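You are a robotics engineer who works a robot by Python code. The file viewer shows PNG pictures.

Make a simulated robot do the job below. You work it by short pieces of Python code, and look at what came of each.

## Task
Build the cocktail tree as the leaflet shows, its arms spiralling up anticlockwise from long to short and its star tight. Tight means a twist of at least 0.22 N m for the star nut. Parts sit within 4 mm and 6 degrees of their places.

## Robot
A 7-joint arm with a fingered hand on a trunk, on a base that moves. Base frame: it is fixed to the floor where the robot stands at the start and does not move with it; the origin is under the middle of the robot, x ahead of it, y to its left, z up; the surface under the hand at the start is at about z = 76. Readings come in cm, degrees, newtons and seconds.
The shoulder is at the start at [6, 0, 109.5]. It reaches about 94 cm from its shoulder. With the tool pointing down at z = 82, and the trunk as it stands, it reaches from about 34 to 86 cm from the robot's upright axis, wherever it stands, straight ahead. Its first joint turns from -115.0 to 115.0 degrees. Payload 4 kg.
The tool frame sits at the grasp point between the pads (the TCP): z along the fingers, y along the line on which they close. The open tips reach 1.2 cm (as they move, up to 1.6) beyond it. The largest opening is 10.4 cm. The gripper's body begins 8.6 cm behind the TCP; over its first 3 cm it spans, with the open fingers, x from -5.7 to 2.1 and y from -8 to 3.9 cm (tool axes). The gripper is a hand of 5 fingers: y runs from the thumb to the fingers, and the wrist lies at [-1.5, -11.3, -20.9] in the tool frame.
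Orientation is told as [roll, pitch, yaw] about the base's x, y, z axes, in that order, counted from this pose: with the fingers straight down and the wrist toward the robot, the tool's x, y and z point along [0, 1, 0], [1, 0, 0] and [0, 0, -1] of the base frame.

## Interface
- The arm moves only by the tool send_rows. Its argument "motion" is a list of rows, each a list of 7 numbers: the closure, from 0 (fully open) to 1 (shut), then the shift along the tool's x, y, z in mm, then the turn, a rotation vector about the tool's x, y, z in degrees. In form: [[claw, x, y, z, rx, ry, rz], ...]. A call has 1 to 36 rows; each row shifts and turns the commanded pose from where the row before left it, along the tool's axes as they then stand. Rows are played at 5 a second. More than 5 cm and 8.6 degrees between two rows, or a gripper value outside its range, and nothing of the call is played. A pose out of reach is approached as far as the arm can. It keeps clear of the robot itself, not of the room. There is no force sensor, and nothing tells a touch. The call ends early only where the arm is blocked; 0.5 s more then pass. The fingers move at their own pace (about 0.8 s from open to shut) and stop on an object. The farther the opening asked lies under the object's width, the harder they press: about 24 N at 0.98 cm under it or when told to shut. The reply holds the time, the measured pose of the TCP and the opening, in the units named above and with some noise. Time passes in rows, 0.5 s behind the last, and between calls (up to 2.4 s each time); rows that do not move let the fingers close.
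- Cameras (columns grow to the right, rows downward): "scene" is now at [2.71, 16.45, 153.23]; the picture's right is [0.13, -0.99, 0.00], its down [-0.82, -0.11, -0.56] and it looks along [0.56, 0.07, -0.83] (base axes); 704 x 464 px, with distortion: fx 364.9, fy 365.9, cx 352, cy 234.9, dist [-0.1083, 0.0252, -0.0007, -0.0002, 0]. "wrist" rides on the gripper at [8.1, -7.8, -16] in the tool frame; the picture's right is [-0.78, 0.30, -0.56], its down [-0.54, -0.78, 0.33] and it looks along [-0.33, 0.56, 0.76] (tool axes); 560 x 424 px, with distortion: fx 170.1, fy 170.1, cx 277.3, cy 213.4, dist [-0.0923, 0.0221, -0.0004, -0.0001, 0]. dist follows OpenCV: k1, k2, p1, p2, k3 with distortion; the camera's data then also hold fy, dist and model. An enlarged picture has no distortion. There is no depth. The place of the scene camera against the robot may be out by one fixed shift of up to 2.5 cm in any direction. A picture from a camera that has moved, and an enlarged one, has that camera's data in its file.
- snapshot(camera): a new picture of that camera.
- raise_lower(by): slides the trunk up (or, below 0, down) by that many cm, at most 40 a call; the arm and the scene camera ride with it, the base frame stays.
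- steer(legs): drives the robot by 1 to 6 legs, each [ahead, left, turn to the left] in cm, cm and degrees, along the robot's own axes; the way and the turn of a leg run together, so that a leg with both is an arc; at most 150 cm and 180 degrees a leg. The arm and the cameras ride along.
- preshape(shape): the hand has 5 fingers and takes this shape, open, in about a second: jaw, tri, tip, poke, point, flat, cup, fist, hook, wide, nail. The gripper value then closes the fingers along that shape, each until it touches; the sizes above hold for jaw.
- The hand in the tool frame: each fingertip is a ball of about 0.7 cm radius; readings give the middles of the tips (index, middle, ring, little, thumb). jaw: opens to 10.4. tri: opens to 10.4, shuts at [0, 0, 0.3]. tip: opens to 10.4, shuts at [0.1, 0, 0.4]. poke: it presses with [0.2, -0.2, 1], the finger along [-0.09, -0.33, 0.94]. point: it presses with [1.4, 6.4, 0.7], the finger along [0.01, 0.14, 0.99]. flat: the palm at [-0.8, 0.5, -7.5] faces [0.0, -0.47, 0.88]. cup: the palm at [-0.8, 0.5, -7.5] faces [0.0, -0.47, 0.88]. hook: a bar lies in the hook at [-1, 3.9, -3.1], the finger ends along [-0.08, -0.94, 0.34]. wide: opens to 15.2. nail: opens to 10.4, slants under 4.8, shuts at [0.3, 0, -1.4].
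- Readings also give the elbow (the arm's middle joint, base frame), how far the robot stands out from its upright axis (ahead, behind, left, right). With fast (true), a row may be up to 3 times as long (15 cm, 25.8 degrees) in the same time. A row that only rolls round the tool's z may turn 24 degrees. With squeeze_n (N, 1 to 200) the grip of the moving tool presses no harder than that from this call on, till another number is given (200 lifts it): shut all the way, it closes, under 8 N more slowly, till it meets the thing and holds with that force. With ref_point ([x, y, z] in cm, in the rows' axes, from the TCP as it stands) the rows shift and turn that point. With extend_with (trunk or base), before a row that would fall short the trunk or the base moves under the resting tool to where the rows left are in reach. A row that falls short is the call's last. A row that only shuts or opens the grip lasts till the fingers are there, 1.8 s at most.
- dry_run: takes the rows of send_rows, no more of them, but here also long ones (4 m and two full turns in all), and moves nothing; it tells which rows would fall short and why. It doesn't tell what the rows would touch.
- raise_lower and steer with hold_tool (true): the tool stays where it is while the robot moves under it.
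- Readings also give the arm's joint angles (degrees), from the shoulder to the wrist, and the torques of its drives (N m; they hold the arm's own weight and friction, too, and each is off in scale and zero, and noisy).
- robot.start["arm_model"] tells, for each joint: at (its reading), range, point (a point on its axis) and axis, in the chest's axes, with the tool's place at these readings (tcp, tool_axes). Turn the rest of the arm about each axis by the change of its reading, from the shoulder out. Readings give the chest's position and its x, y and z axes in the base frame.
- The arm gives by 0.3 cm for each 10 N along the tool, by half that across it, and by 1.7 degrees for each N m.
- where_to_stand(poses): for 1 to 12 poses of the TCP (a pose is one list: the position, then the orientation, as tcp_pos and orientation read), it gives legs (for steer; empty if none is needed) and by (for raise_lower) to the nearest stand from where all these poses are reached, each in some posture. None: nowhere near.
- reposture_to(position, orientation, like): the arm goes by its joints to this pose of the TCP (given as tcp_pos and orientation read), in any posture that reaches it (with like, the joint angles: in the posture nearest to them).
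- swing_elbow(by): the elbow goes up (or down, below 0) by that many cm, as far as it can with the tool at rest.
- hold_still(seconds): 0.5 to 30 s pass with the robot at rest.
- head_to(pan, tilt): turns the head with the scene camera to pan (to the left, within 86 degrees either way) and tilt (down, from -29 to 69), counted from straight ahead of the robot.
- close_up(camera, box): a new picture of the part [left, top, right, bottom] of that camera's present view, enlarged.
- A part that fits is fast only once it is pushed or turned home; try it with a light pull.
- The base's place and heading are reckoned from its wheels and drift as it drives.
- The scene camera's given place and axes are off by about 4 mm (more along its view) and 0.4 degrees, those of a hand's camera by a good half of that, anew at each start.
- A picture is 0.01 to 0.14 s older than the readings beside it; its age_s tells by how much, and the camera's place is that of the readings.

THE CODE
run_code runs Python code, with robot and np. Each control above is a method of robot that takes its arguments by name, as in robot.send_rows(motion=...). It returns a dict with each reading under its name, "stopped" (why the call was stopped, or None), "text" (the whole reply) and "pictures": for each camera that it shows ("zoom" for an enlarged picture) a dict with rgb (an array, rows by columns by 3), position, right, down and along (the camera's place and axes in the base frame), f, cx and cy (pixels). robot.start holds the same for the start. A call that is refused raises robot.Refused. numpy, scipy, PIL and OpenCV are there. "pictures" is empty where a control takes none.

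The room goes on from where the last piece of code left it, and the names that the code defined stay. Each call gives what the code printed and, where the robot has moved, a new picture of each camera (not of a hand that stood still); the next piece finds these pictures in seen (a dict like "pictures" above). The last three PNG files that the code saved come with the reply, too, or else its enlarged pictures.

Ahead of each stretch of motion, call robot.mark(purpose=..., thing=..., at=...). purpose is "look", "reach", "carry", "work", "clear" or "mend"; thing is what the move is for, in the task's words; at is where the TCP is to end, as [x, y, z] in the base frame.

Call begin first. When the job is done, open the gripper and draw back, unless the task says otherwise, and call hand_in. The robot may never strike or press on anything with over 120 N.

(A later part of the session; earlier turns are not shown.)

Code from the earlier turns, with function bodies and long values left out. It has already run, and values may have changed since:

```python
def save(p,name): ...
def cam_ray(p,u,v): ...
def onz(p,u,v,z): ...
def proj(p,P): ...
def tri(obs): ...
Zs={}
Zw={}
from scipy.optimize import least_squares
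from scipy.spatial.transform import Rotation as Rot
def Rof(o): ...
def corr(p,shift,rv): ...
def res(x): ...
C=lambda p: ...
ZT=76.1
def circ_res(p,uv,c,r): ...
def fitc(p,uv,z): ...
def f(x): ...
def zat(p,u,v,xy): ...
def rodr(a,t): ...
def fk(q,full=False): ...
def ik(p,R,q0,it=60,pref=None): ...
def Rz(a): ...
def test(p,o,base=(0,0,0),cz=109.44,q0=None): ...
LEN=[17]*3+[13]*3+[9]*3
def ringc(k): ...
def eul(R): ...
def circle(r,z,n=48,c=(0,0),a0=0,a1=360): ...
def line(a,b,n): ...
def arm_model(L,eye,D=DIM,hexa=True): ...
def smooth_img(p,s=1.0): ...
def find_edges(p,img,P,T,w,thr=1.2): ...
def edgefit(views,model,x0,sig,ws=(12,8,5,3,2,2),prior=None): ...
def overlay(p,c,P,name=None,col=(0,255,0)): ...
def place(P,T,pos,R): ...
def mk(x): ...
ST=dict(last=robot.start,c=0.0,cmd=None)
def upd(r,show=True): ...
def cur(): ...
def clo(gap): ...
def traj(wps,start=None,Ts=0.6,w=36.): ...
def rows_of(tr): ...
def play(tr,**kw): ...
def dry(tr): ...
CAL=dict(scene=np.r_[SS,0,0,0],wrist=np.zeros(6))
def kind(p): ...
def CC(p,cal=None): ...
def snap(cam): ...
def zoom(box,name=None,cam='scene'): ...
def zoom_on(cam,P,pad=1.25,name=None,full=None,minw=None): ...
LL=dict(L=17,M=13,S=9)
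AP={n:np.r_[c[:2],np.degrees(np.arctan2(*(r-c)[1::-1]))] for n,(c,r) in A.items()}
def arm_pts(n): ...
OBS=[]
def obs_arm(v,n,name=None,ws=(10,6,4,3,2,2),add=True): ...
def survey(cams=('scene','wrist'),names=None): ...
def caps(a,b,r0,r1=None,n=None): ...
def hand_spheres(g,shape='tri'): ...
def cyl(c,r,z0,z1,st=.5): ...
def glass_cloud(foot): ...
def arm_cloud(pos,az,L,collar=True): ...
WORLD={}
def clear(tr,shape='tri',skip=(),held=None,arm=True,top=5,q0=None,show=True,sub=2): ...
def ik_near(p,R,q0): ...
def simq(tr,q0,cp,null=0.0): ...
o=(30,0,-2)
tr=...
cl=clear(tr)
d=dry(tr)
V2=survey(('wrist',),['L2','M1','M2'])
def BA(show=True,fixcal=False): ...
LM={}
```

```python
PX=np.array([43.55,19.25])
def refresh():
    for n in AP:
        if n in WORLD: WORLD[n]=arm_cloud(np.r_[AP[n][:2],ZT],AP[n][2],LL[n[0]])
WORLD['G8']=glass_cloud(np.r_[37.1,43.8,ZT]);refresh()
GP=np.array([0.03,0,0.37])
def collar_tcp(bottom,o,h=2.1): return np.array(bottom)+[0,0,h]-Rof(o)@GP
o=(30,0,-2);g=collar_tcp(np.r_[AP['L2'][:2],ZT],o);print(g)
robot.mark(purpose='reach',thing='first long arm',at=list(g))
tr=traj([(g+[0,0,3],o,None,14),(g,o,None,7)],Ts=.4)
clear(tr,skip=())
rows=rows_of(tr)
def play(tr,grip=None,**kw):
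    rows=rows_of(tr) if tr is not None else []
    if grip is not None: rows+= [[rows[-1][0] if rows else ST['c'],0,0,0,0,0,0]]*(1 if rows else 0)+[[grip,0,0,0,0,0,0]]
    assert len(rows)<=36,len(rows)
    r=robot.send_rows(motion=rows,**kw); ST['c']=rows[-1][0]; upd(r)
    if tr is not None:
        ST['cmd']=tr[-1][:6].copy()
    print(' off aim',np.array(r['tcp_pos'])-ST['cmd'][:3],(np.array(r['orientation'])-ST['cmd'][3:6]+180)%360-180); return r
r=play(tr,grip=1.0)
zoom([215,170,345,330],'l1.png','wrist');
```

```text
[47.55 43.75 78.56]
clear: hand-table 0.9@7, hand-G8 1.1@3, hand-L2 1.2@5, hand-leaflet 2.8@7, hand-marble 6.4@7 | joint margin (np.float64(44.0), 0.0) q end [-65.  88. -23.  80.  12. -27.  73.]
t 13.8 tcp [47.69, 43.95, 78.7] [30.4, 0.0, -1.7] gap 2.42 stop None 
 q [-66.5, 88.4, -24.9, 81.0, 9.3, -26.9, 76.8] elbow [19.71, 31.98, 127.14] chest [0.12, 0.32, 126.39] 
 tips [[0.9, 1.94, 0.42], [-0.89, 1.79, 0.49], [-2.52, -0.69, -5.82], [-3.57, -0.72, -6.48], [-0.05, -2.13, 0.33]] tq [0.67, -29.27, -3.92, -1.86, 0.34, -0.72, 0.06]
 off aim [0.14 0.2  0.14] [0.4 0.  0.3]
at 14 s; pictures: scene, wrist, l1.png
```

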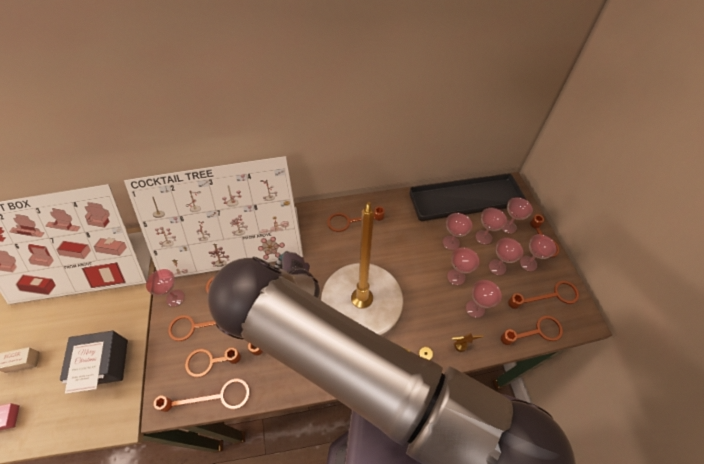

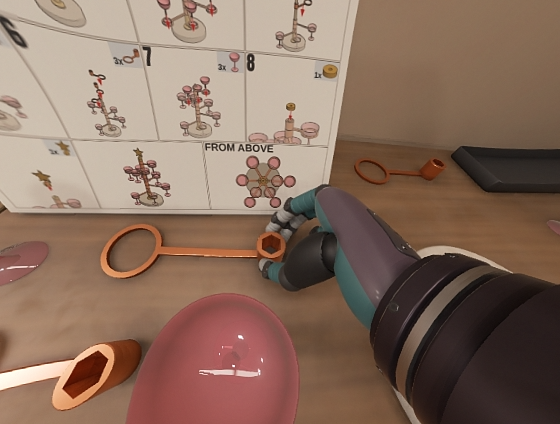

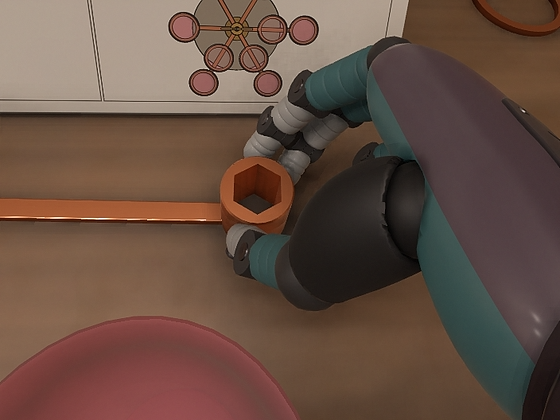

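```python
# the commanded pose carries over between calls: keep a filtered estimate of it
ST['cmd']=np.r_[47.62,43.85,78.6,30.15,0.05,-1.75]
def cur(): return ST['cmd'][:3].copy(),ST['cmd'][3:6].copy()
def meas(): r=ST['last']; return np.array(r['tcp_pos'],float),np.array(r['orientation'],float)
def held_fit(n,views,x0=None,name=None,ws=(14,8,5,3,2,2),sig=(.5,.5,.5,3,3,3)):
    """6-DoF pose of a held arm; x0=(pos,R) in the base frame"""
    L=LL[n[0]];p0,Rr=x0;cs=[CC(v) for v in views];cache={}
    def pose(x): return p0+x[:3],Rot.from_rotvec(np.radians(x[3:6])).as_matrix()@Rr
    def model(x,i,ref):
        key=(i,)+tuple(ref)
        if key not in cache: p,R=pose(ref);cache[key]=arm_model(L,R.T@(cs[i]['position']-p))
        return (cs[i],*place(*cache[key],*pose(x)))
    x,info=edgefit(views,model,np.zeros(6),sig,ws=ws)
    if name:
        for i,v in enumerate(views): overlay(v,*model(x,i,x)[:2],name='%s%d.png'%(name,i))
    p,R=pose(x);e=Rot.from_matrix(R).as_euler('xyz',degrees=True);print('held',n,p,'roll,pitch,az',e,info)
    return p,R
def box_pts(n,p,R):
    L=LL[n[0]];return np.array([[-2,-2,0],[-2,2,3.4],[-2,2,0],[-2,-2,3.4],[L+3.6,3.6,0],[L+3.6,-3.6,0],[L-3,3.6,0],[L-3,-3.6,0]])@R.T+p
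def to_tool(p,R): t,o=meas();Rt=Rof(o);return Rt.T@(p-t),Rt.T@R
def from_tool(h,pose=None): t,o=pose or meas();Rt=Rof(o);return t+Rt@h[0],Rt@h[1]
def tool_for(h,p,R): Rt=R@h[1].T;return p-Rt@h[0],eul(Rt)
def held_cloud(n,h): return arm_cloud(np.zeros(3),0,LL[n[0]])@h[1].T+h[0]
x0=(np.r_[AP['L2'][:2],ZT],Rz(AP['L2'][2]))
v=zoom_on('wrist',box_pts('L2',*x0),1.1)
H=to_tool(*held_fit('L2',[v],x0,ws=(20,12,6,3,2,2)));print(H[0])
WORLD.pop('L2');WORLD['post']=np.vstack([cyl(PX,1.16,79,117),cyl(PX,.4,117,119.3),cyl(PX,1.6,79,86.4)])
tp,to=tool_for(H,np.r_[PX,120.7],Rz(169));print(tp,to)
p,o=cur()
tr=traj([(p+[0,0,4],o,None,10),(p+[-.5,0,22],o,None,22),((45.5,38,121),(30,0,22),None,22),((44,27,125),(30,0,48),None,20),(tp,to,None,12)])
cl=clear(tr,held=held_cloud('L2',H));d=dry(tr)
robot.mark(purpose='carry',thing='first long arm',at=list(tp))
if 'fall short' not in d['text'] and cl[0][1][0]>0.8: play(tr)
```

```text
held L2 [47.57 43.89 76.11] roll,pitch,az [  0.14  -0.   106.26] [(244, 266)]
[-1.37 -0.12  2.2 ]
[ 43.55  19.38 123.29] [30.44 -0.14 61.04]
clear: hand-table 0.9@0, held-post 1.6@19.5, hand-G8 2.0@0, hand-post 2.5@21, held-leaflet 2.7@0 | joint margin (np.float64(44.0), 11.0) q end [ 49.  68.  96. 100. -32.  59.  -8.]
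21 rows: every row is in reach
fingertips at the last pose, as now bent (base frame): [[43.6, 21.6, 123.4], [44.8, 20.6, 122.5], [47.6, 16.3, 127.0], [48.7, 15.6, 127.0], [42.3, 17.6, 123.0]]
t 19.4 tcp [43.41, 19.44, 123.15] [30.5, -0.4, 61.2] gap 2.13 stop None 
 q [48.9, 68.4, 96.5, 101.0, -33.3, 58.3, -6.6] elbow [27.32, -24.39, 139.18] chest [0.12, -0.05, 126.47] 
 tips [[0.85, 1.77, 0.36], [-0.88, 1.76, 0.33], [-2.48, -0.37, -6.68], [-3.66, -0.65, -7.07], [-0.13, -2.0, 0.24]] tq [0.63, -22.11, 5.77, -3.52, 1.05, -0.72, 0.33]
 off aim [-0.14  0.06 -0.14] [ 0.06 -0.26  0.16]
at 19 s; pictures: scene, wrist, 075_zoom.png
```

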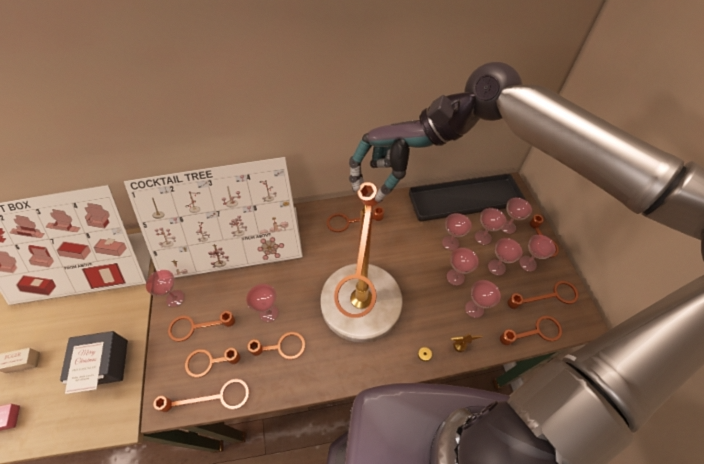

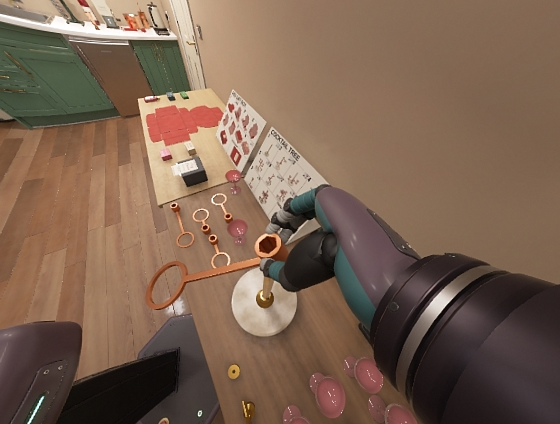

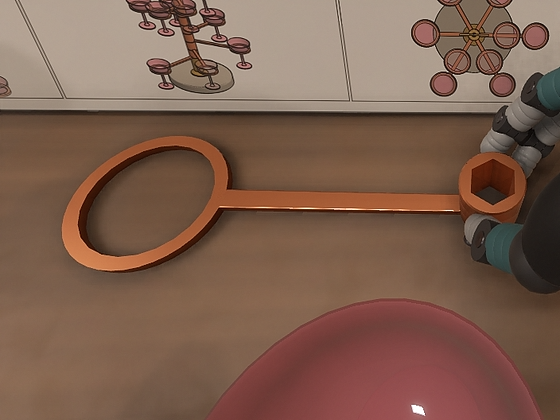

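```python
vw=zoom([135,205,315,325],'l1.png','wrist');vs=zoom([320,170,410,325],'l2.png');vt=zoom([335,172,405,228],'l3.png')
print(vw['age_s'])
```

```text
0.105
at 19 s; pictures: l1.png, l2.png, l3.png
```

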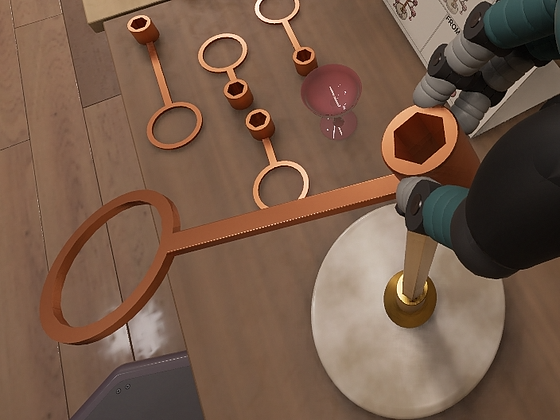

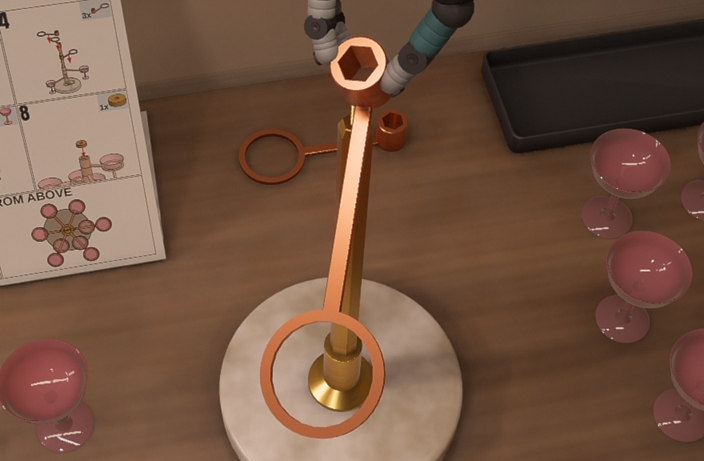

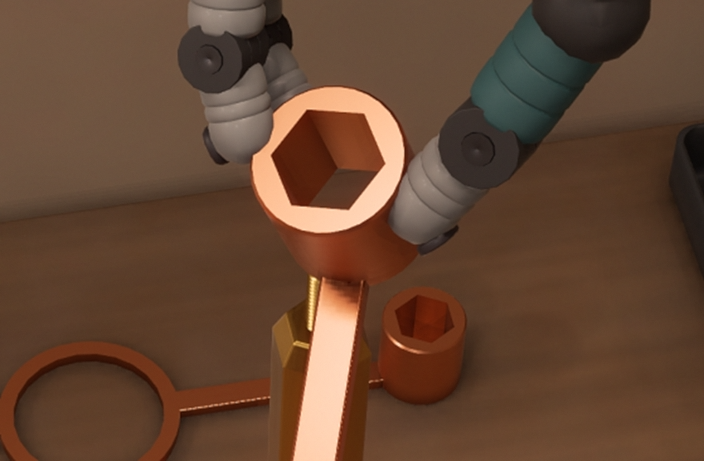

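```python
def pose_from_clicks(n,cl,x0):
    """cl: list of (view, point in arm frame, u, v)"""
    p0,Rr=x0
    def pose(x): return p0+x[:3],Rot.from_rotvec(np.radians(x[3:6])).as_matrix()@Rr
    def f(x):
        p,R=pose(x);return np.r_[np.concatenate([proj(CC(v),R@np.array(P)+p)-[a,b] for v,P,a,b in cl])/2,x[:3]/2,x[3:]/30]
    s=least_squares(f,np.zeros(6));print('click res',s.fun[:-6]*2);return pose(s.x)
x0=pose_from_clicks('L2',[(vw,(0,0,3.4),420,139),(vw,(17,0,.47),105,262),(vw,(13.5,0,.47),165,243),(vs,(0,0,3.4),358,64),(vs,(17,0,.47),322,373),(vt,(1.6,0,.24),343,281)],from_tool(H))
P1=held_fit('L2',[vw,vs],x0,name='h',ws=(8,5,3,2,2))
print(to_tool(*P1))
```

```text
click res [-1.69 -0.71 -1.59 -1.56  2.47  0.11  1.32 -1.41  2.12 -2.7  -0.11  1.55]
held L2 [ 44.23  18.75 120.19] roll,pitch,az [  9.91  21.15 178.22] [(223, 272), (151, 238)]
(array([-2.41, -0.23,  2.01]), array([[ 0.53, -0.25,  0.81],
       [-0.43, -0.9 , -0.  ],
       [ 0.73, -0.34, -0.59]]))
at 19 s; pictures: h0.png, h1.png
```

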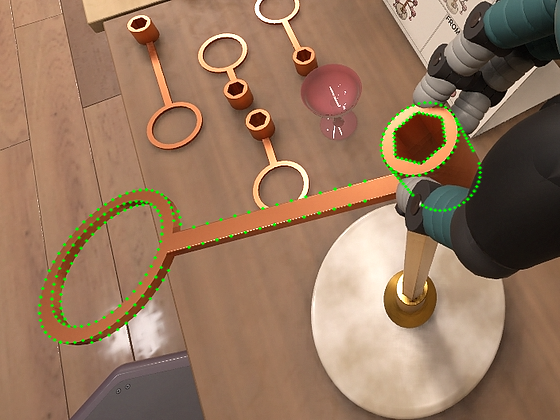

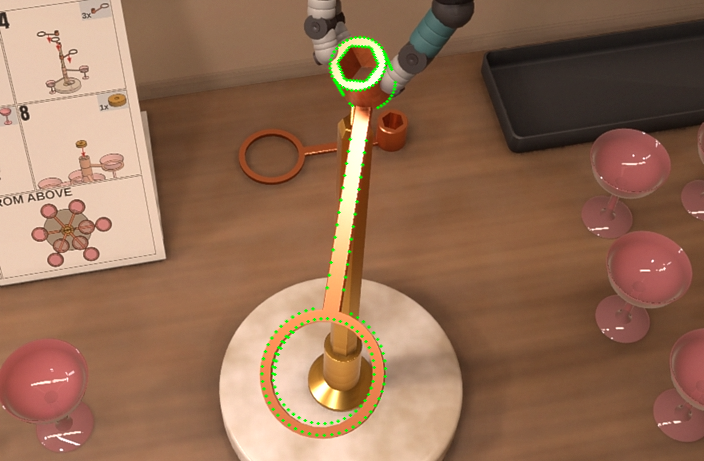

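```python
APon=[n for n in AP if n!='L2']
V3=survey(('wrist',),['L1','S1','S2','M1'])
V3.update(survey(('scene',),['L1','S1','S2','M1','M3','L3','S3']))
BA()
PD=dict(hr=1.15,zs=116.6,zt=117.2,rt=.72,zst=119.3,zsl=86.4)
def post_model(eye,D,zlo=None,parts=('hex','top','stud','sleeve','flange')):
    """post frame: origin on the axis at z=0, x along a flat's normal"""
    P=[];T=[];zlo=zlo or D['zsl']+.5
    def add(p,t,m=None):
        if m is not None:p=p[m];t=t[m]
        P.append(p);T.append(t)
    vs=[np.array([np.cos(np.radians(30+60*k)),np.sin(np.radians(30+60*k)),0]) for k in range(7)]
    fn=[np.array([np.cos(np.radians(60*k)),np.sin(np.radians(60*k)),0]) for k in range(7)]
    e=eye*[1,1,0];vis=[(e-n)@n/np.linalg.norm(e)>.1 for n in fn]
    for k in range(6):
        if 'hex' in parts and (vis[k] or vis[k+1]): add(*line(vs[k]*D['hr']+[0,0,zlo],vs[k]*D['hr']+[0,0,D['zs']],int(max(6,(D['zs']-zlo)*2))))
        if 'top' in parts and vis[k+1]:
            add(*line(vs[k]*D['hr']+[0,0,D['zs']],vs[k+1]*D['hr']+[0,0,D['zs']],8));add(*line(vs[k]*D['rt']+[0,0,D['zt']],vs[k+1]*D['rt']+[0,0,D['zt']],6))
    a0=np.arctan2(eye[1],eye[0])
    def sil(r,z0,z1,n):
        da=np.arccos(r/np.hypot(eye[0],eye[1]))
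        for s in(-1,1):
            q=r*np.array([np.cos(a0+s*da),np.sin(a0+s*da)]);add(*line((*q,z0),(*q,z1),n))
    d0=np.degrees(a0)
    if 'stud' in parts: sil(.39,D['zt']+.2,D['zst']-.2,10);add(*circle(.3,D['zst'],10,(0,0),d0+110,d0+250)[:2])
    if 'sleeve' in parts: sil(1.6,81.5,D['zsl'],10);add(*circle(1.6,D['zsl'],24,(0,0),d0-120,d0+120)[:2])
    if 'flange' in parts: add(*circle(D.get('rf',3.03),D.get('zf',79.35),30,(0,0),d0-130,d0+130)[:2])
    return np.vstack(P),np.vstack(T)
POST=np.array([43.55,19.25,49.])
def post_fit(views,parts,free=False,zlo=None,name=None,ws=(12,8,5,3,2,2),x0=None):
    cs=[CC(v) for v in views];keys=['hr','zs','zt','rt','zst','zsl','rf','zf'] if free else []
    PD.setdefault('rf',3.03);PD.setdefault('zf',79.35)
    def model(x,i,ref):
        D=dict(PD);D.update(zip(keys,x[3:]));R=Rz(x[2])
        return (cs[i],*place(*post_model(Rz(ref[2]).T@(cs[i]['position']-np.r_[ref[:2],0]),D,zlo[i] if isinstance(zlo,list) else zlo,parts[i]),np.r_[x[:2],0],R))
    x,info=edgefit(views,model,np.r_[POST if x0 is None else x0,[PD[k] for k in keys]],[.5,.5,3]+([.05,.5,.5,.1,.5,.5,.1,.5] if free else []),ws=ws)
    if name:
        for i,v in enumerate(views): overlay(v,*model(x,i,x)[:2],name='%s%d.png'%(name,i))
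    print('post',x,info);return x
vw2=zoom([235,270,300,325],None,'wrist')
x=post_fit([Zs['top'],Zs['foot'],vw2,Zw['base']],[('hex','top','stud'),('hex','sleeve','flange'),('hex','sleeve','flange'),('flange',)],free=True,zlo=[108,None,None,None],name='p',ws=(14,10,6,4,3,2,2))
import os; os.remove('p3.png')
```

```text
wrist L1 [ 10.14  62.85 -71.39  75.79] 0.96
wrist S1 [ 24.21  49.47 108.56  75.81] 0.95
wrist S2 [ 27.17  44.27 -74.84  75.76] 0.78
wrist M1 [ 33.55  53.83 108.69  75.69] 0.92
scene L1 [  9.9   63.03 -71.35  76.15] 0.89
scene S1 [ 23.93  49.65 108.44  76.2 ] 0.83
scene S2 [ 26.93  44.43 -74.8   76.09] 0.79
scene M1 [ 33.28  53.91 108.57  76.19] 0.87
scene M3 [ 38.05 -19.96 -70.37  76.19] 0.9
scene L3 [ 48.74 -22.92 -71.7   76.25] 0.91
scene S3 [  77.68  -33.13 -161.96   76.13] 0.8
cal [ 0.53  0.22 -0.92 -0.12 -0.   -0.25  0.27 -0.05  0.25  0.21 -0.11 -0.08 76.09] 
 sd [0.17 0.17 0.12 0.1  0.09 0.04 0.1  0.15 0.11 0.09 0.08 0.05 0.16] rms 0.44
{'L1': array([ 10.22,  63.11, -71.33]), 'L2': array([ 47.85,  44.08, 106.72]), 'L3': array([ 49.14, -22.77, -71.73]), 'M1': array([ 33.6 ,  54.02, 108.76]), 'M2': array([ 73.92,  17.63, 108.19]), 'M3': array([ 38.43, -19.81, -70.4 ]), 'S1': array([ 24.26,  49.76, 108.53]), 'S2': array([ 27.23,  44.53, -74.79]), 'S3': array([  77.99,  -32.89, -161.9 ])} {}
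Traceback (most recent call last):
  File "code29", line 42, in <module>
    x=post_fit([Zs['top'],Zs['foot'],vw2,Zw['base']],[('hex','top','stud'),('hex','sleeve','flange'),('hex','sleeve','flange'),('flange',)],free=True,zlo=[108,None,None,None],name='p',ws=(14,10,6,4,3,2,2))
  File "code29", line 37, in post_fit
    x,info=edgefit(views,model,np.r_[POST if x0 is None else x0,[PD[k] for k in keys]],[.5,.5,3]+([.05,.5,.5,.1,.5,.5,.1,.5] if free else []),ws=ws)
           ~~~~~~~^^^^^^^^^^^^^^^^^^^^^^^^^^^^^^^^^^^^^^^^^^^^^^^^^^^^^^^^^^^^^^^^^^^^^^^^^^^^^^^^^^^^^^^^^^^^^^^^^^^^^^^^^^^^^^^^^^^^^^^^^^^^^^^^^^
  File "code17", line 63, in edgefit
    s=least_squares(f,x,x_scale=sig,max_nfev=12);x=s.x
  File "code17", line 60, in f
    c,P,T=model(x,i,ref); e=((np.atleast_2d(proj(c,P))-q)*n).sum(1)[ok]; k=max(0.7,w/4)
                              ~~~~~~~~~~~~~~~~~~~~~~~~^~
ValueError: operands could not be broadcast together with shapes (136,2) (140,2)
at 19 s; pictures: 093_zoom.png, 094_zoom.png, 095_zoom.png
```

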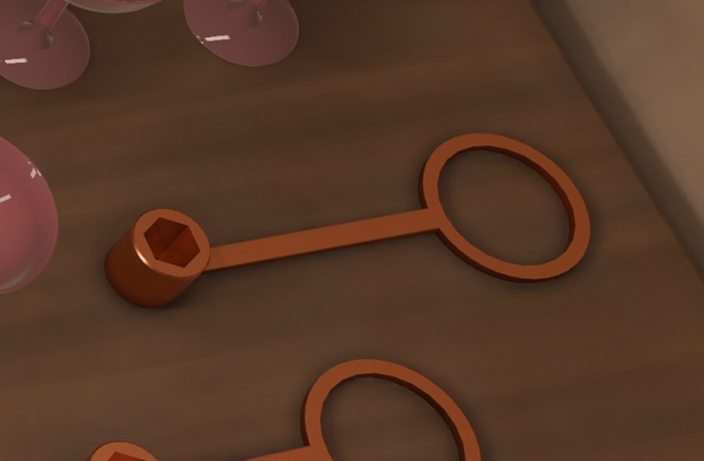

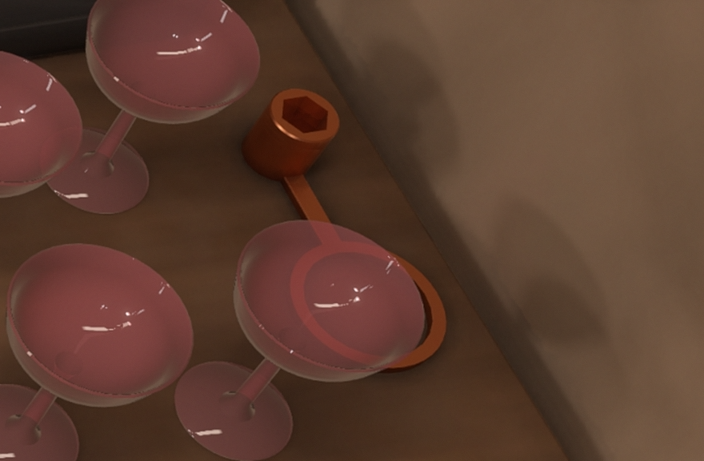

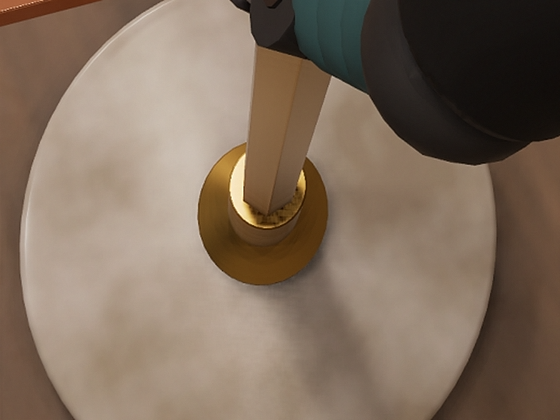

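```python
import inspect,os
def post_model(eye,D,zlo=None,parts=('hex','top','stud','sleeve','flange')):
    P=[];T=[];zlo=zlo or 87
    def add(p,t): P.append(p);T.append(t)
    vs=[np.array([np.cos(np.radians(30+60*k)),np.sin(np.radians(30+60*k)),0]) for k in range(7)]
    fn=[np.array([np.cos(np.radians(60*k)),np.sin(np.radians(60*k)),0]) for k in range(7)]
    e=eye*[1,1,0];vis=[(e-n)@n/np.linalg.norm(e)>.1 for n in fn]
    for k in range(6):
        if 'hex' in parts and (vis[k] or vis[k+1]): add(*line(vs[k]*D['hr']+[0,0,zlo],vs[k]*D['hr']+[0,0,D['zs']],int(max(8,(116.5-zlo)*2))))
        if 'top' in parts and vis[k+1]:
            add(*line(vs[k]*D['hr']+[0,0,D['zs']],vs[k+1]*D['hr']+[0,0,D['zs']],8));add(*line(vs[k]*D['rt']+[0,0,D['zt']],vs[k+1]*D['rt']+[0,0,D['zt']],6))
    a0=np.arctan2(eye[1],eye[0])
    def sil(r,z0,z1,n):
        da=np.arccos(r/np.hypot(eye[0],eye[1]))
        for s in(-1,1):
            q=r*np.array([np.cos(a0+s*da),np.sin(a0+s*da)]);add(*line((*q,z0),(*q,z1),n))
    d0=np.degrees(a0)
    if 'stud' in parts: sil(.39,D['zt']+.2,D['zst']-.2,10);add(*circle(.3,D['zst'],10,(0,0),d0+110,d0+250)[:2])
    if 'sleeve' in parts: sil(1.6,81.5,D['zsl'],10);add(*circle(1.6,D['zsl'],24,(0,0),d0-120,d0+120)[:2])
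    if 'flange' in parts: add(*circle(D.get('rf',3.03),D.get('zf',79.35),30,(0,0),d0-130,d0+130)[:2])
    return np.vstack(P),np.vstack(T)
X,e=tri([(CC(Zs['foot']),341,272),(CC(vw2),263,212),(CC(Zw['base']),93,190)]);print(X,e)
POST[:2]=X[:2]
pt=CC(Zs['top']);print(zat(pt,365,76,X[:2]),zat(pt,360,175,X[:2]),zat(pt,357,207,X[:2]),zat(CC(Zs['foot']),348,168,X[:2]))
PD.update(zst=zat(pt,365,76,X[:2])[2],zt=zat(pt,360,175,X[:2])[2],zs=zat(pt,357,207,X[:2])[2],zsl=zat(CC(Zs['foot']),348,168,X[:2])[2],zf=X[2])
x=post_fit([Zs['top'],Zs['foot'],vw2,Zw['base']],[('hex','top','stud'),('hex','sleeve','flange'),('hex','sleeve','flange'),('flange',)],free=True,zlo=[108,None,None,None],name='p',ws=(8,6,4,3,2,2))
os.remove('p3.png')
```

```text
[43.77 19.41 79.98] [np.float64(0.052421455332093594), np.float64(0.09976847834506629), np.float64(0.07263306851922473)]
[ 43.77  19.4  119.31] [ 43.77  19.38 117.31] [ 43.77  19.4  116.64] [43.77 19.38 86.7 ]
post [ 43.86  19.42  48.54   1.15 116.56 117.29   0.86 119.2   86.77   3.02  79.46] [(104, 140), (121, 310), (186, 251), (21, 30)]
at 19 s; pictures: p0.png, p1.png, p2.png
```

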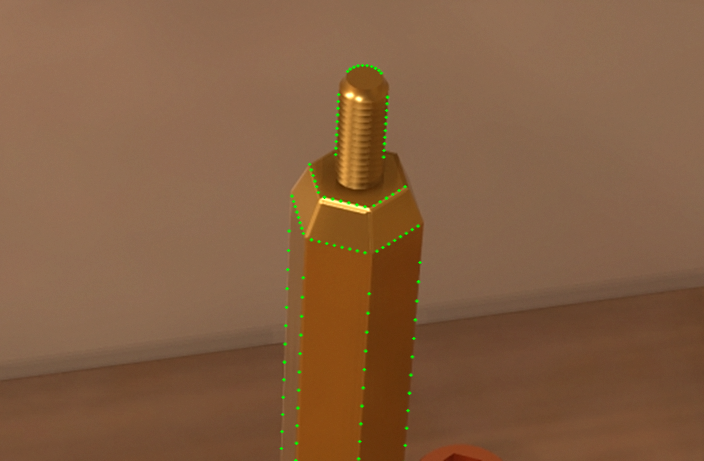

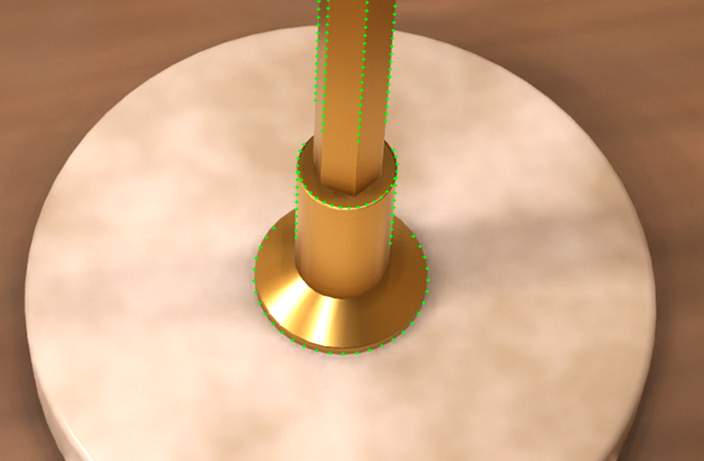

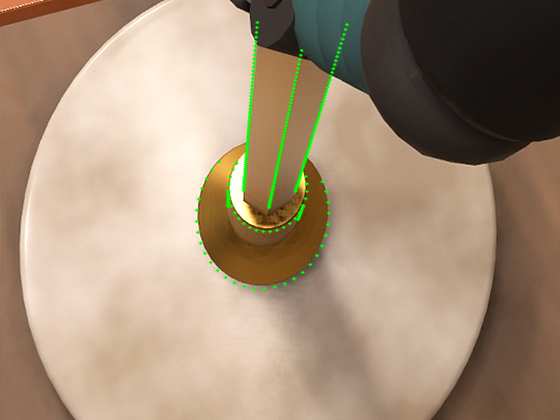

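```python
POST[:]=x[:3];PD.update(zip(['hr','zs','zt','rt','zst','zsl','rf','zf'],x[3:]));PX=POST[:2].copy();AZ0=POST[2]+120
WORLD['post']=np.vstack([cyl(PX,1.16,79,117),cyl(PX,.4,117,119.3),cyl(PX,1.6,79,86.6)]);refresh()
x0=pose_from_clicks('L2',[(vw,(0,0,3.4),420,139),(vw,(17,0,.47),105,262),(vw,(13.5,0,.47),165,243),(vs,(0,0,3.4),358,64),(vs,(17,0,.47),322,373),(vt,(1.6,0,.24),343,281)],P1)
P1=held_fit('L2',[vw,vs],x0,ws=(8,5,3,2,2));held_fit('L2',[vw],P1,ws=(4,3,2,2));held_fit('L2',[vs],P1,ws=(4,3,2,2))
H=to_tool(*P1)
tp,to=tool_for(H,np.r_[PX,120.2],Rz(AZ0));print(tp,to)
tr=traj([(tp,to,None,10),('wait',.1),(tp-[0,0,1.9],to,None,4)],w=25,Ts=.4)
for x_ in tr: print(from_tool(H,(x_[:3],x_[3:6]))[0],end=' ')
cl=clear(tr,held=held_cloud('L2',H));d=dry(tr)
```

```text
click res [-0.79 -0.7  -1.53 -0.74  2.29  1.12  1.14 -1.57 -0.13 -0.66 -0.13  0.86]
held L2 [ 44.26  18.85 120.52] roll,pitch,az [  9.75  21.93 177.69] [(222, 271), (199, 236)]
held L2 [ 44.26  18.92 120.37] roll,pitch,az [  9.7   21.65 177.81] [(223, 271)]
held L2 [ 44.24  18.83 120.5 ] roll,pitch,az [ 10.34  21.42 177.81] [(211, 239)]
[ 44.05  19.46 123.02] [54.39  0.36 53.93]
[ 44.39  18.78 120.66] [ 44.36  18.8  120.62] [ 44.28  18.88 120.53] [ 44.17  19.   120.42] [ 44.07  19.12 120.33] [ 43.96  19.26 120.26] [ 43.89  19.38 120.18] [ 43.86  19.42 119.8 ] [ 43.86  19.42 119.09] [ 43.86  19.42 118.5 ] [ 43.86  19.42 118.3 ] clear: hand-post 0.3@10, held-post 0.8@0, fore-post 19.5@10, fore-wallR 22.3@9, hand-wallB 29.3@9 | joint margin (np.float64(50.9), 0.0) q end [ 49.  77.  88.  97. -19.  57.  -7.]
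10 rows: every row is in reach
fingertips at the last pose, as now bent (base frame): [[44.3, 21.4, 121.6], [45.2, 20.7, 120.2], [49.2, 15.1, 122.9], [50.0, 14.3, 122.2], [42.6, 17.9, 120.9]]
at 19 s; pictures: scene, wrist
```

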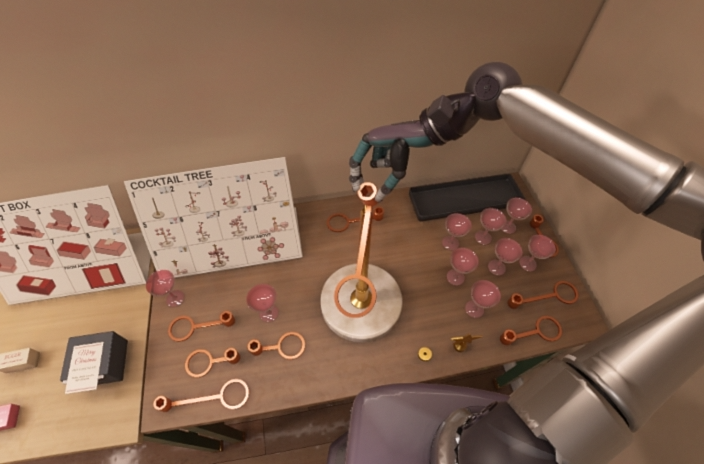

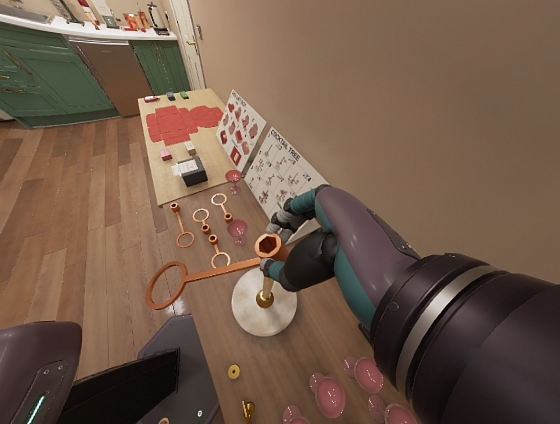

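```python
def bias(): p,o=meas();c,e=cur();return p-c,(o-e+180)%360-180
b=bias()[0]*0.6
tr=traj([(tp-b,to,None,10),('wait',.1),(tp-b-[0,0,1.9],to,None,4)],w=25,Ts=.4)
robot.mark(purpose='carry',thing='first long arm',at=list(tr[-1,:3]))
r=play(tr)
def look_held(n,H,name='h',ws=(16,10,6,3,2,2),cams=('wrist','scene')):
    x0=from_tool(H);vs=[zoom_on(c,box_pts(n,*x0),1.2) for c in cams]
    P=held_fit(n,vs,x0,name=name,ws=ws);return P,vs
P1,vs_=look_held('L2',H)
vt=zoom_on('scene',np.array([[*PX,115],[*PX,123]]),name='l3.png')
```

```text
t 21.8 tcp [43.95, 19.49, 121.27] [54.5, 0.3, 54.0] gap 2.15 stop None 
 q [49.7, 80.3, 91.2, 98.0, -23.7, 57.7, -3.8] elbow [28.42, -26.24, 132.22] chest [0.13, -0.07, 126.47] 
 tips [[0.85, 1.77, 0.36], [-0.92, 1.82, 0.41], [-2.48, -0.37, -6.68], [-3.66, -0.65, -7.07], [-0.13, -2.0, 0.24]] tq [1.28, -22.8, 6.29, -1.42, 1.49, -0.5, 0.26]
 off aim [-0.18  0.06  0.07] [ 0.11 -0.06  0.07]
held L2 [ 43.76  19.35 118.36] roll,pitch,az [  3.47   1.37 169.39] [(115, 272), (114, 261)]
at 22 s; pictures: scene, wrist, h0.png, h1.png, l3.png
```

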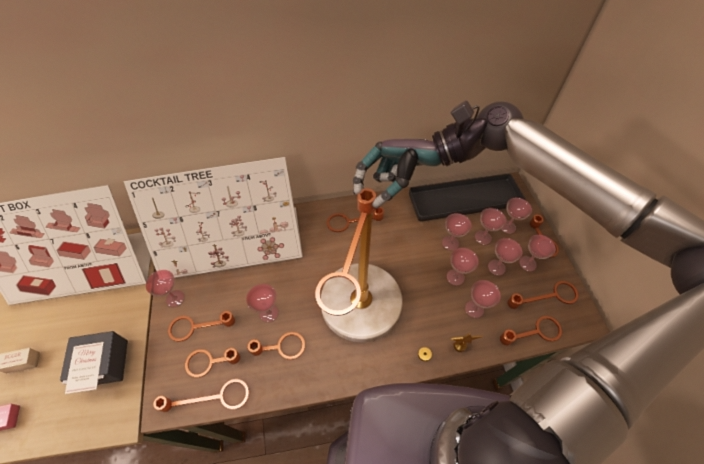

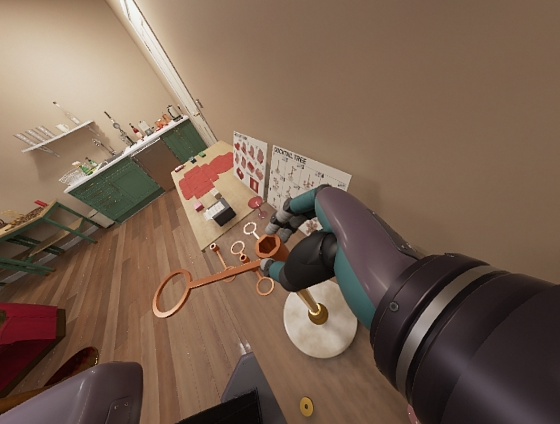

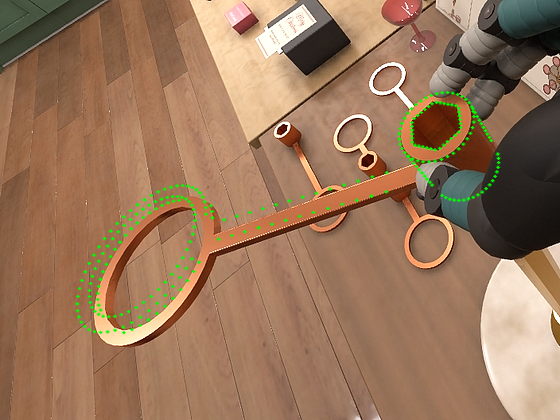

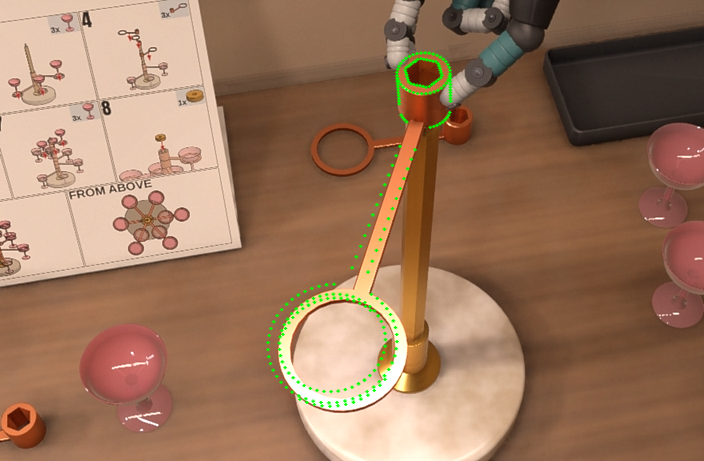

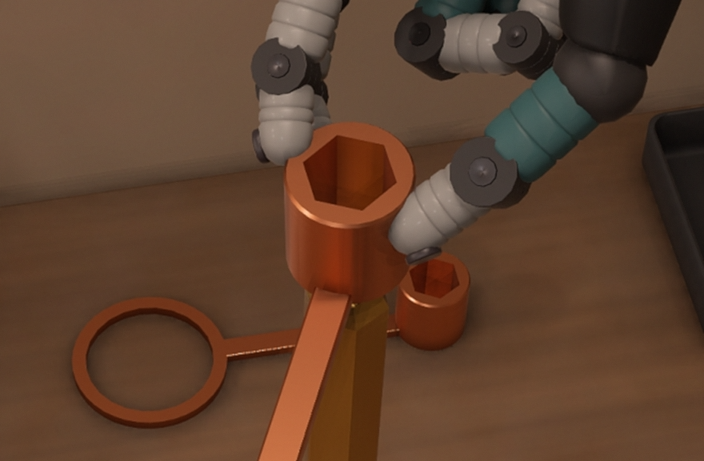

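```python
def score_pose(n,views,imgs,p,R,w=4):
    s=0
    for v,img in zip(views,imgs):
        c=CC(v);P,T=place(*arm_model(LL[n[0]],R.T@(c['position']-p)),p,R)
        q,nn,ok=find_edges(c,img,P,T,w,thr=4);e=((proj(c,P)-q)*nn).sum(1);s+=(ok*np.exp(-(e/3)**2)).mean()
    return s
def held_search(n,views,H,ry=np.arange(-4,33,1.5),rz=(-3,0,3),name='h'):
    imgs=[smooth_img(v,1.5) for v in views];res=[]
    for a in ry:
        for b in rz:
            D=Rz(0)@Rot.from_rotvec([0,-np.radians(a),0]).as_matrix()
            h=(GP+D@(H[0]-GP),D@H[1]);p,R=from_tool(h);R=R@Rz(b);res.append((score_pose(n,views,imgs,p,R,6),a,b,p,R))
    res.sort(key=lambda t:-t[0]);best=None
    import io,contextlib
    for s,a,b,p,R in res[:3]:
        with contextlib.redirect_stdout(io.StringIO()): P=held_fit(n,views,(p,R),ws=(12,8,5,3,2))
        sc=score_pose(n,views,imgs,*P,3)
        if best is None or sc>best[0]: best=(sc,P)
    return held_fit(n,views,best[1],name=name,ws=(3,2,2))
P1=held_search('L2',vs_,H)
held_fit('L2',[vs_[0]],P1,ws=(3,2,2));held_fit('L2',[vs_[1]],P1,ws=(3,2,2));held_fit('L2',[vt],P1,ws=(5,3,2,2),sig=(.3,.3,.3,.5,.5,.5))
x=post_fit([vt,vs_[1]],[('hex',),('hex','sleeve','flange')],zlo=[110,None],ws=(5,3,2,2))
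print(to_tool(*P1))
```

```text
held L2 [ 43.92  19.49 118.37] roll,pitch,az [  0.85   3.91 171.36] [(224, 271), (162, 257)]
held L2 [ 43.87  19.63 118.21] roll,pitch,az [  0.75   3.62 171.58] [(230, 271)]
held L2 [ 43.86  19.48 118.41] roll,pitch,az [  0.55   3.68 171.64] [(224, 257)]
held L2 [ 43.81  19.45 118.48] roll,pitch,az [  0.56   4.08 171.36] [(82, 257)]
post [43.96 19.46 49.06] [(31, 52), (255, 310)]
(array([-2.35, -0.  ,  1.7 ]), array([[ 0.46, -0.26,  0.85],
       [-0.46, -0.89, -0.02],
       [ 0.76, -0.38, -0.52]]))
at 22 s; pictures: h0.png, h1.png
```

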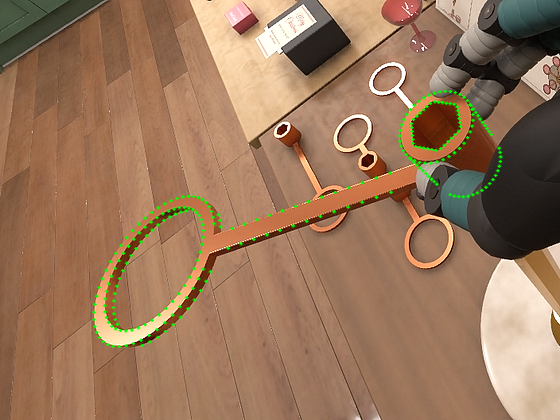

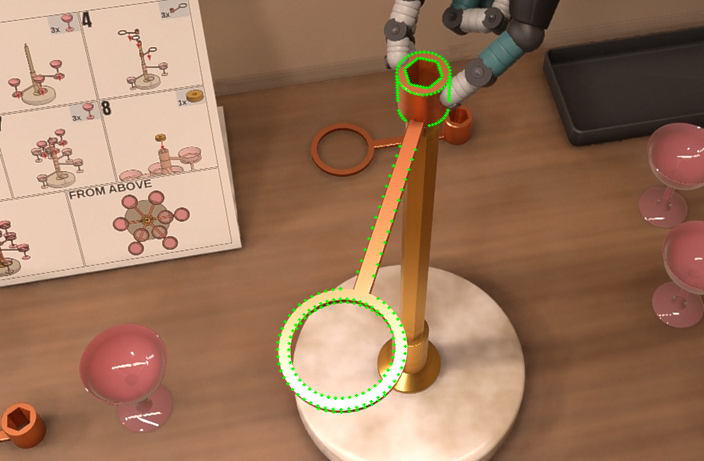

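```python
PX=np.array([43.9,19.45]);AZ0=168.7
P1=(np.array([43.88,19.49,118.37]),P1[1]);H=to_tool(*P1)
def move_held(P,Pn):
    """commanded tool pose that takes the held thing from pose P to pose Pn"""
    c,e=cur();D=Pn[1]@P[1].T;t,_=meas()
    return c+(Pn[0]+D@(t-P[0])-t),eul(D@Rof(e))
Rt=Rz(AZ0)@Rot.from_euler('y',-0.7,degrees=True).as_matrix()
a=move_held(P1,(np.r_[PX,117.7],Rt));b=move_held(P1,(np.r_[PX,112.5],Rz(AZ0)));print(a,b)
tr=traj([(*a,None,3),(a[0]-[0,0,1.8],a[1],None,3),(*b,None,5)],w=14,Ts=.4)
robot.mark(purpose='carry',thing='first long arm',at=list(tr[-1,:3]))
r=play(tr)
vs_=[zoom_on(c,box_pts('L2',np.r_[PX,112.5],Rz(AZ0)),1.2) for c in('wrist','scene')]
P1=held_fit('L2',vs_,(np.r_[PX,112.5],Rz(AZ0)),name='h')
```

```text
(array([ 44.37,  19.3 , 120.52]), array([58.87,  1.73, 51.38])) (array([ 44.34,  19.3 , 115.32]), array([58.25,  1.41, 51.37]))
t 24.3 tcp [44.32, 19.41, 115.38] [58.4, 1.6, 51.5] gap 2.17 stop None 
 q [50.1, 86.6, 85.3, 98.3, -25.5, 54.2, -6.2] elbow [28.25, -26.75, 128.46] chest [0.22, 0.1, 126.49] 
 tips [[0.83, 1.75, 0.42], [-0.92, 1.82, 0.41], [-2.48, -0.37, -6.68], [-3.66, -0.65, -7.07], [0.03, -2.08, 0.23]] tq [1.08, -23.11, 5.75, -1.93, 0.83, -0.76, 0.18]
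 off aim [-0.02  0.11  0.06] [0.15 0.19 0.13]
held L2 [ 43.97  19.35 112.47] roll,pitch,az [  3.46  -0.66 168.  ] [(114, 272), (177, 260)]
at 24 s; pictures: scene, wrist, h0.png, h1.png
```

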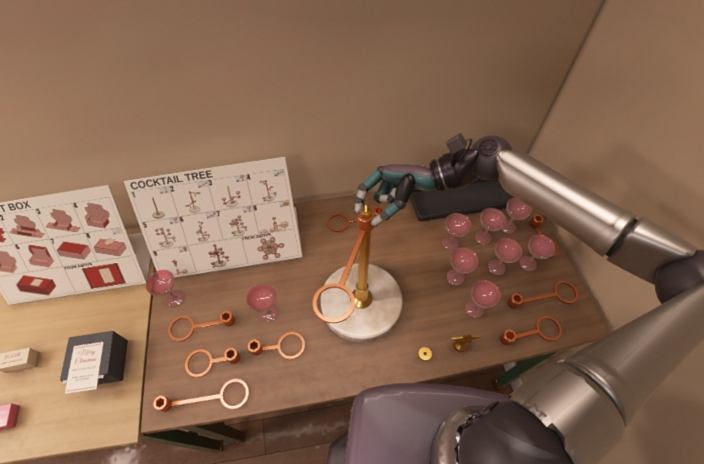

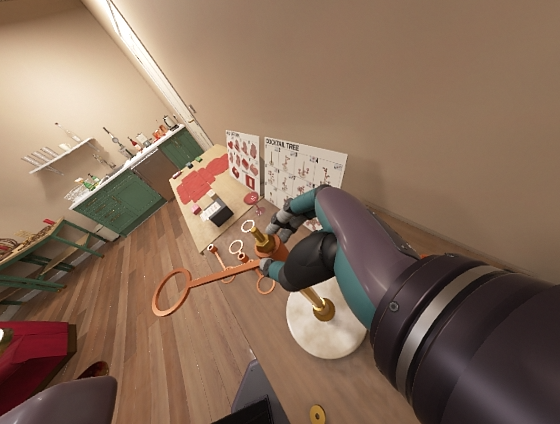

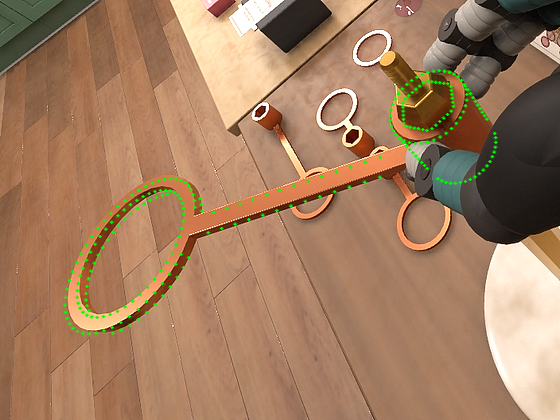

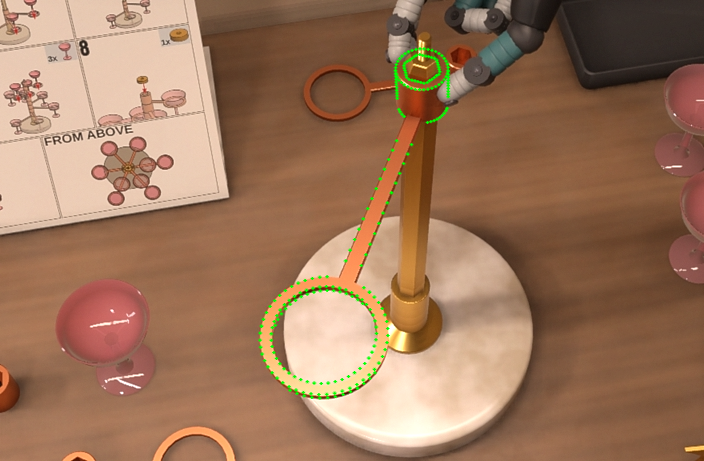

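```python
p,o=cur()
tr=traj([(np.r_[p[:2],91.3],o,None,11),(np.r_[p[:2],89.35],o,None,4)],Ts=.4)
cl=clear(tr,skip=('post',));d=dry(tr)
robot.mark(purpose='carry',thing='first long arm',at=list(tr[-1,:3]))
if 'fall short' not in d['text'] and cl[0][1][0]>1.5: r=play(tr)
vt=zoom_on('scene',np.array([[*PX,78],[*PX,94]]),name='l1.png')
vw=zoom([235,200,345,290],'l2.png','wrist')
```

```text
clear: hand-marble 7.0@16, hand-G2 8.2@16, fore-G2 8.4@16, hand-table 10.1@16, fore-G1 10.5@16 | joint margin (np.float64(44.6), 16.0) q end [ 45. 110.  66.  81. -32.  50. -32.]
16 rows: every row is in reach
fingertips at the last pose, as now bent (base frame): [[44.8, 21.2, 89.8], [45.5, 20.6, 88.4], [49.4, 14.7, 90.7], [50.1, 13.9, 90.0], [42.7, 17.9, 89.3]]
t 28.0 tcp [44.21, 19.51, 89.44] [58.3, 1.5, 51.4] gap 2.17 stop None 
 q [44.1, 108.5, 64.1, 81.3, -27.7, 48.7, -34.0] elbow [29.82, -23.4, 115.44] chest [0.18, -0.12, 126.49] 
 tips [[0.83, 1.75, 0.42], [-0.92, 1.82, 0.41], [-2.48, -0.37, -6.68], [-3.66, -0.65, -7.07], [0.03, -2.08, 0.23]] tq [0.98, -23.37, 5.28, 1.71, 1.11, 0.23, 0.14]
 off aim [-0.13  0.21  0.09] [0.05 0.09 0.03]
at 28 s; pictures: scene, wrist, l1.png, l2.png
```

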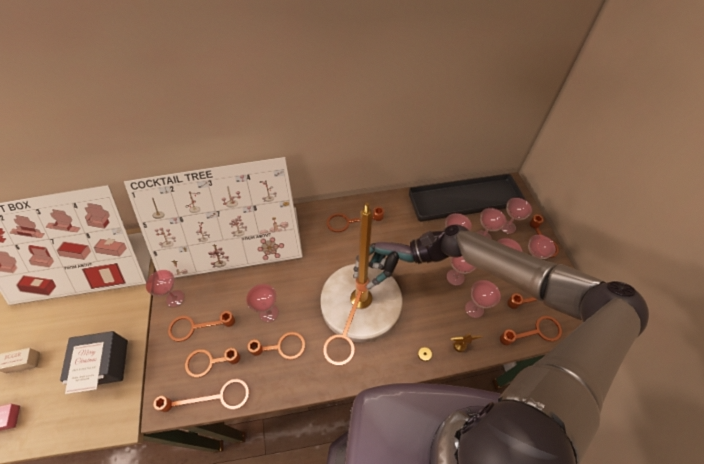

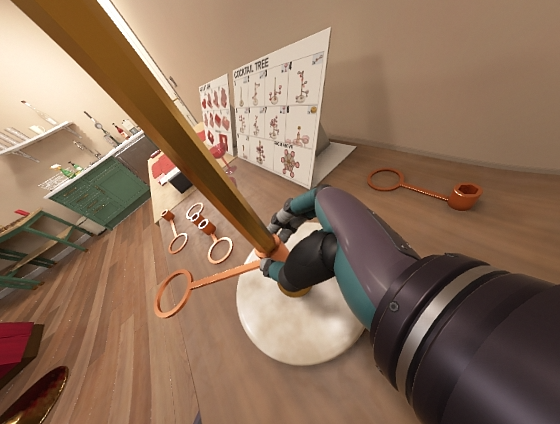

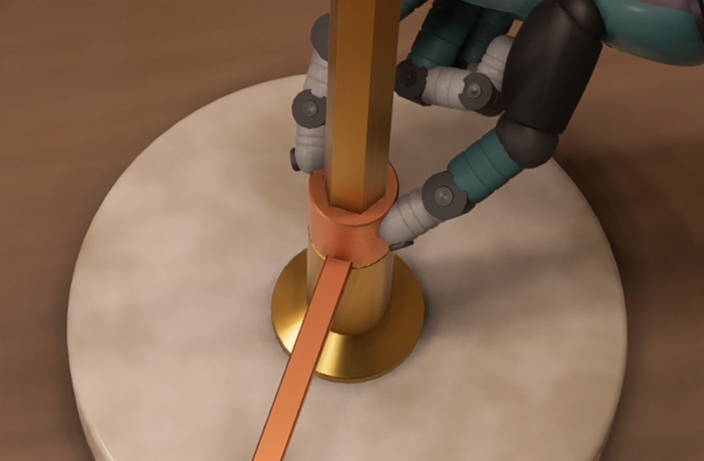

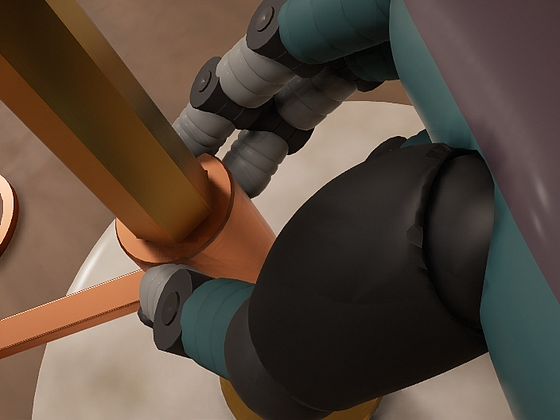

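```python
ZS=86.55
def seat(k): return np.r_[PX,ZS+3.4*k],Rz(AZ0+60*k)
def add_tree_arm(k): WORLD['T%d'%k]=arm_cloud(seat(k)[0],AZ0+60*k,LEN[k])
add_tree_arm(0)
def azv(a,z=0): return np.array([np.cos(np.radians(a)),np.sin(np.radians(a)),z])
def release_wps(gap=5.8,back=6,up=3):
    p,o=cur();d=azv(o[2]-90)
    return [(p,o,clo(gap),10),('wait',.25),(p+d*back+[0,0,up],o,None,14)]
o=(30,0,104);g=collar_tcp(np.r_[AP['L1'][:2],ZT],o,1.95);print(g,test(g,o,cz=126.5))
ST['c']=clo(2.2)
w=release_wps()+[((49,14,118),(35,0,55),None,24),((42,24,126),(30,0,70),None,24),((27,44,122),(30,0,90),None,24),(g+[1,-1,18],o,None,24),(g+[0,0,7],o,None,18)]
tr=traj(w);cl=clear(tr[3:]);d=dry(tr)
clear(np.r_[g,o,clo(5.8)],skip=('L1',),q0=simq(tr,ST['last']['joint angles'],np.array([0,0,126.5]))[0][-1]);
```

```text
[10.43 63.16 78.34] (array([-51.92, 108.68,  58.78,  40.  , -17.33,  35.16, -45.56]), np.float64(5.09215570894154e-14), np.float64(37.999243278812365), array([ 26.36,  26.08, 115.34]))
clear: hand-T0 0.7@0, hand-post 1.1@0, hand-L1 4.8@30, fore-post 6.6@26.5, hand-marble 7.0@0 | joint margin (np.float64(46.6), 0.0) q end [-46. 102.  64.  52. -32.  34. -31.]
33 rows: every row is in reach
fingertips at the last pose, as now bent (base frame): [[9.0, 64.7, 85.5], [10.5, 65.1, 84.7], [15.7, 64.1, 89.9], [17.0, 64.3, 89.8], [10.7, 61.1, 85.2]]
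clear: hand-table 0.7@0, hand-S1 5.2@0, hand-M1 9.7@0, fore-post 10.2@0, fore-G8 10.5@0 | joint margin (np.float64(37.8), 0.0) q end [-50. 113.  72.  40. -37.  37. -38.]
at 28 s; pictures: scene, wrist
```

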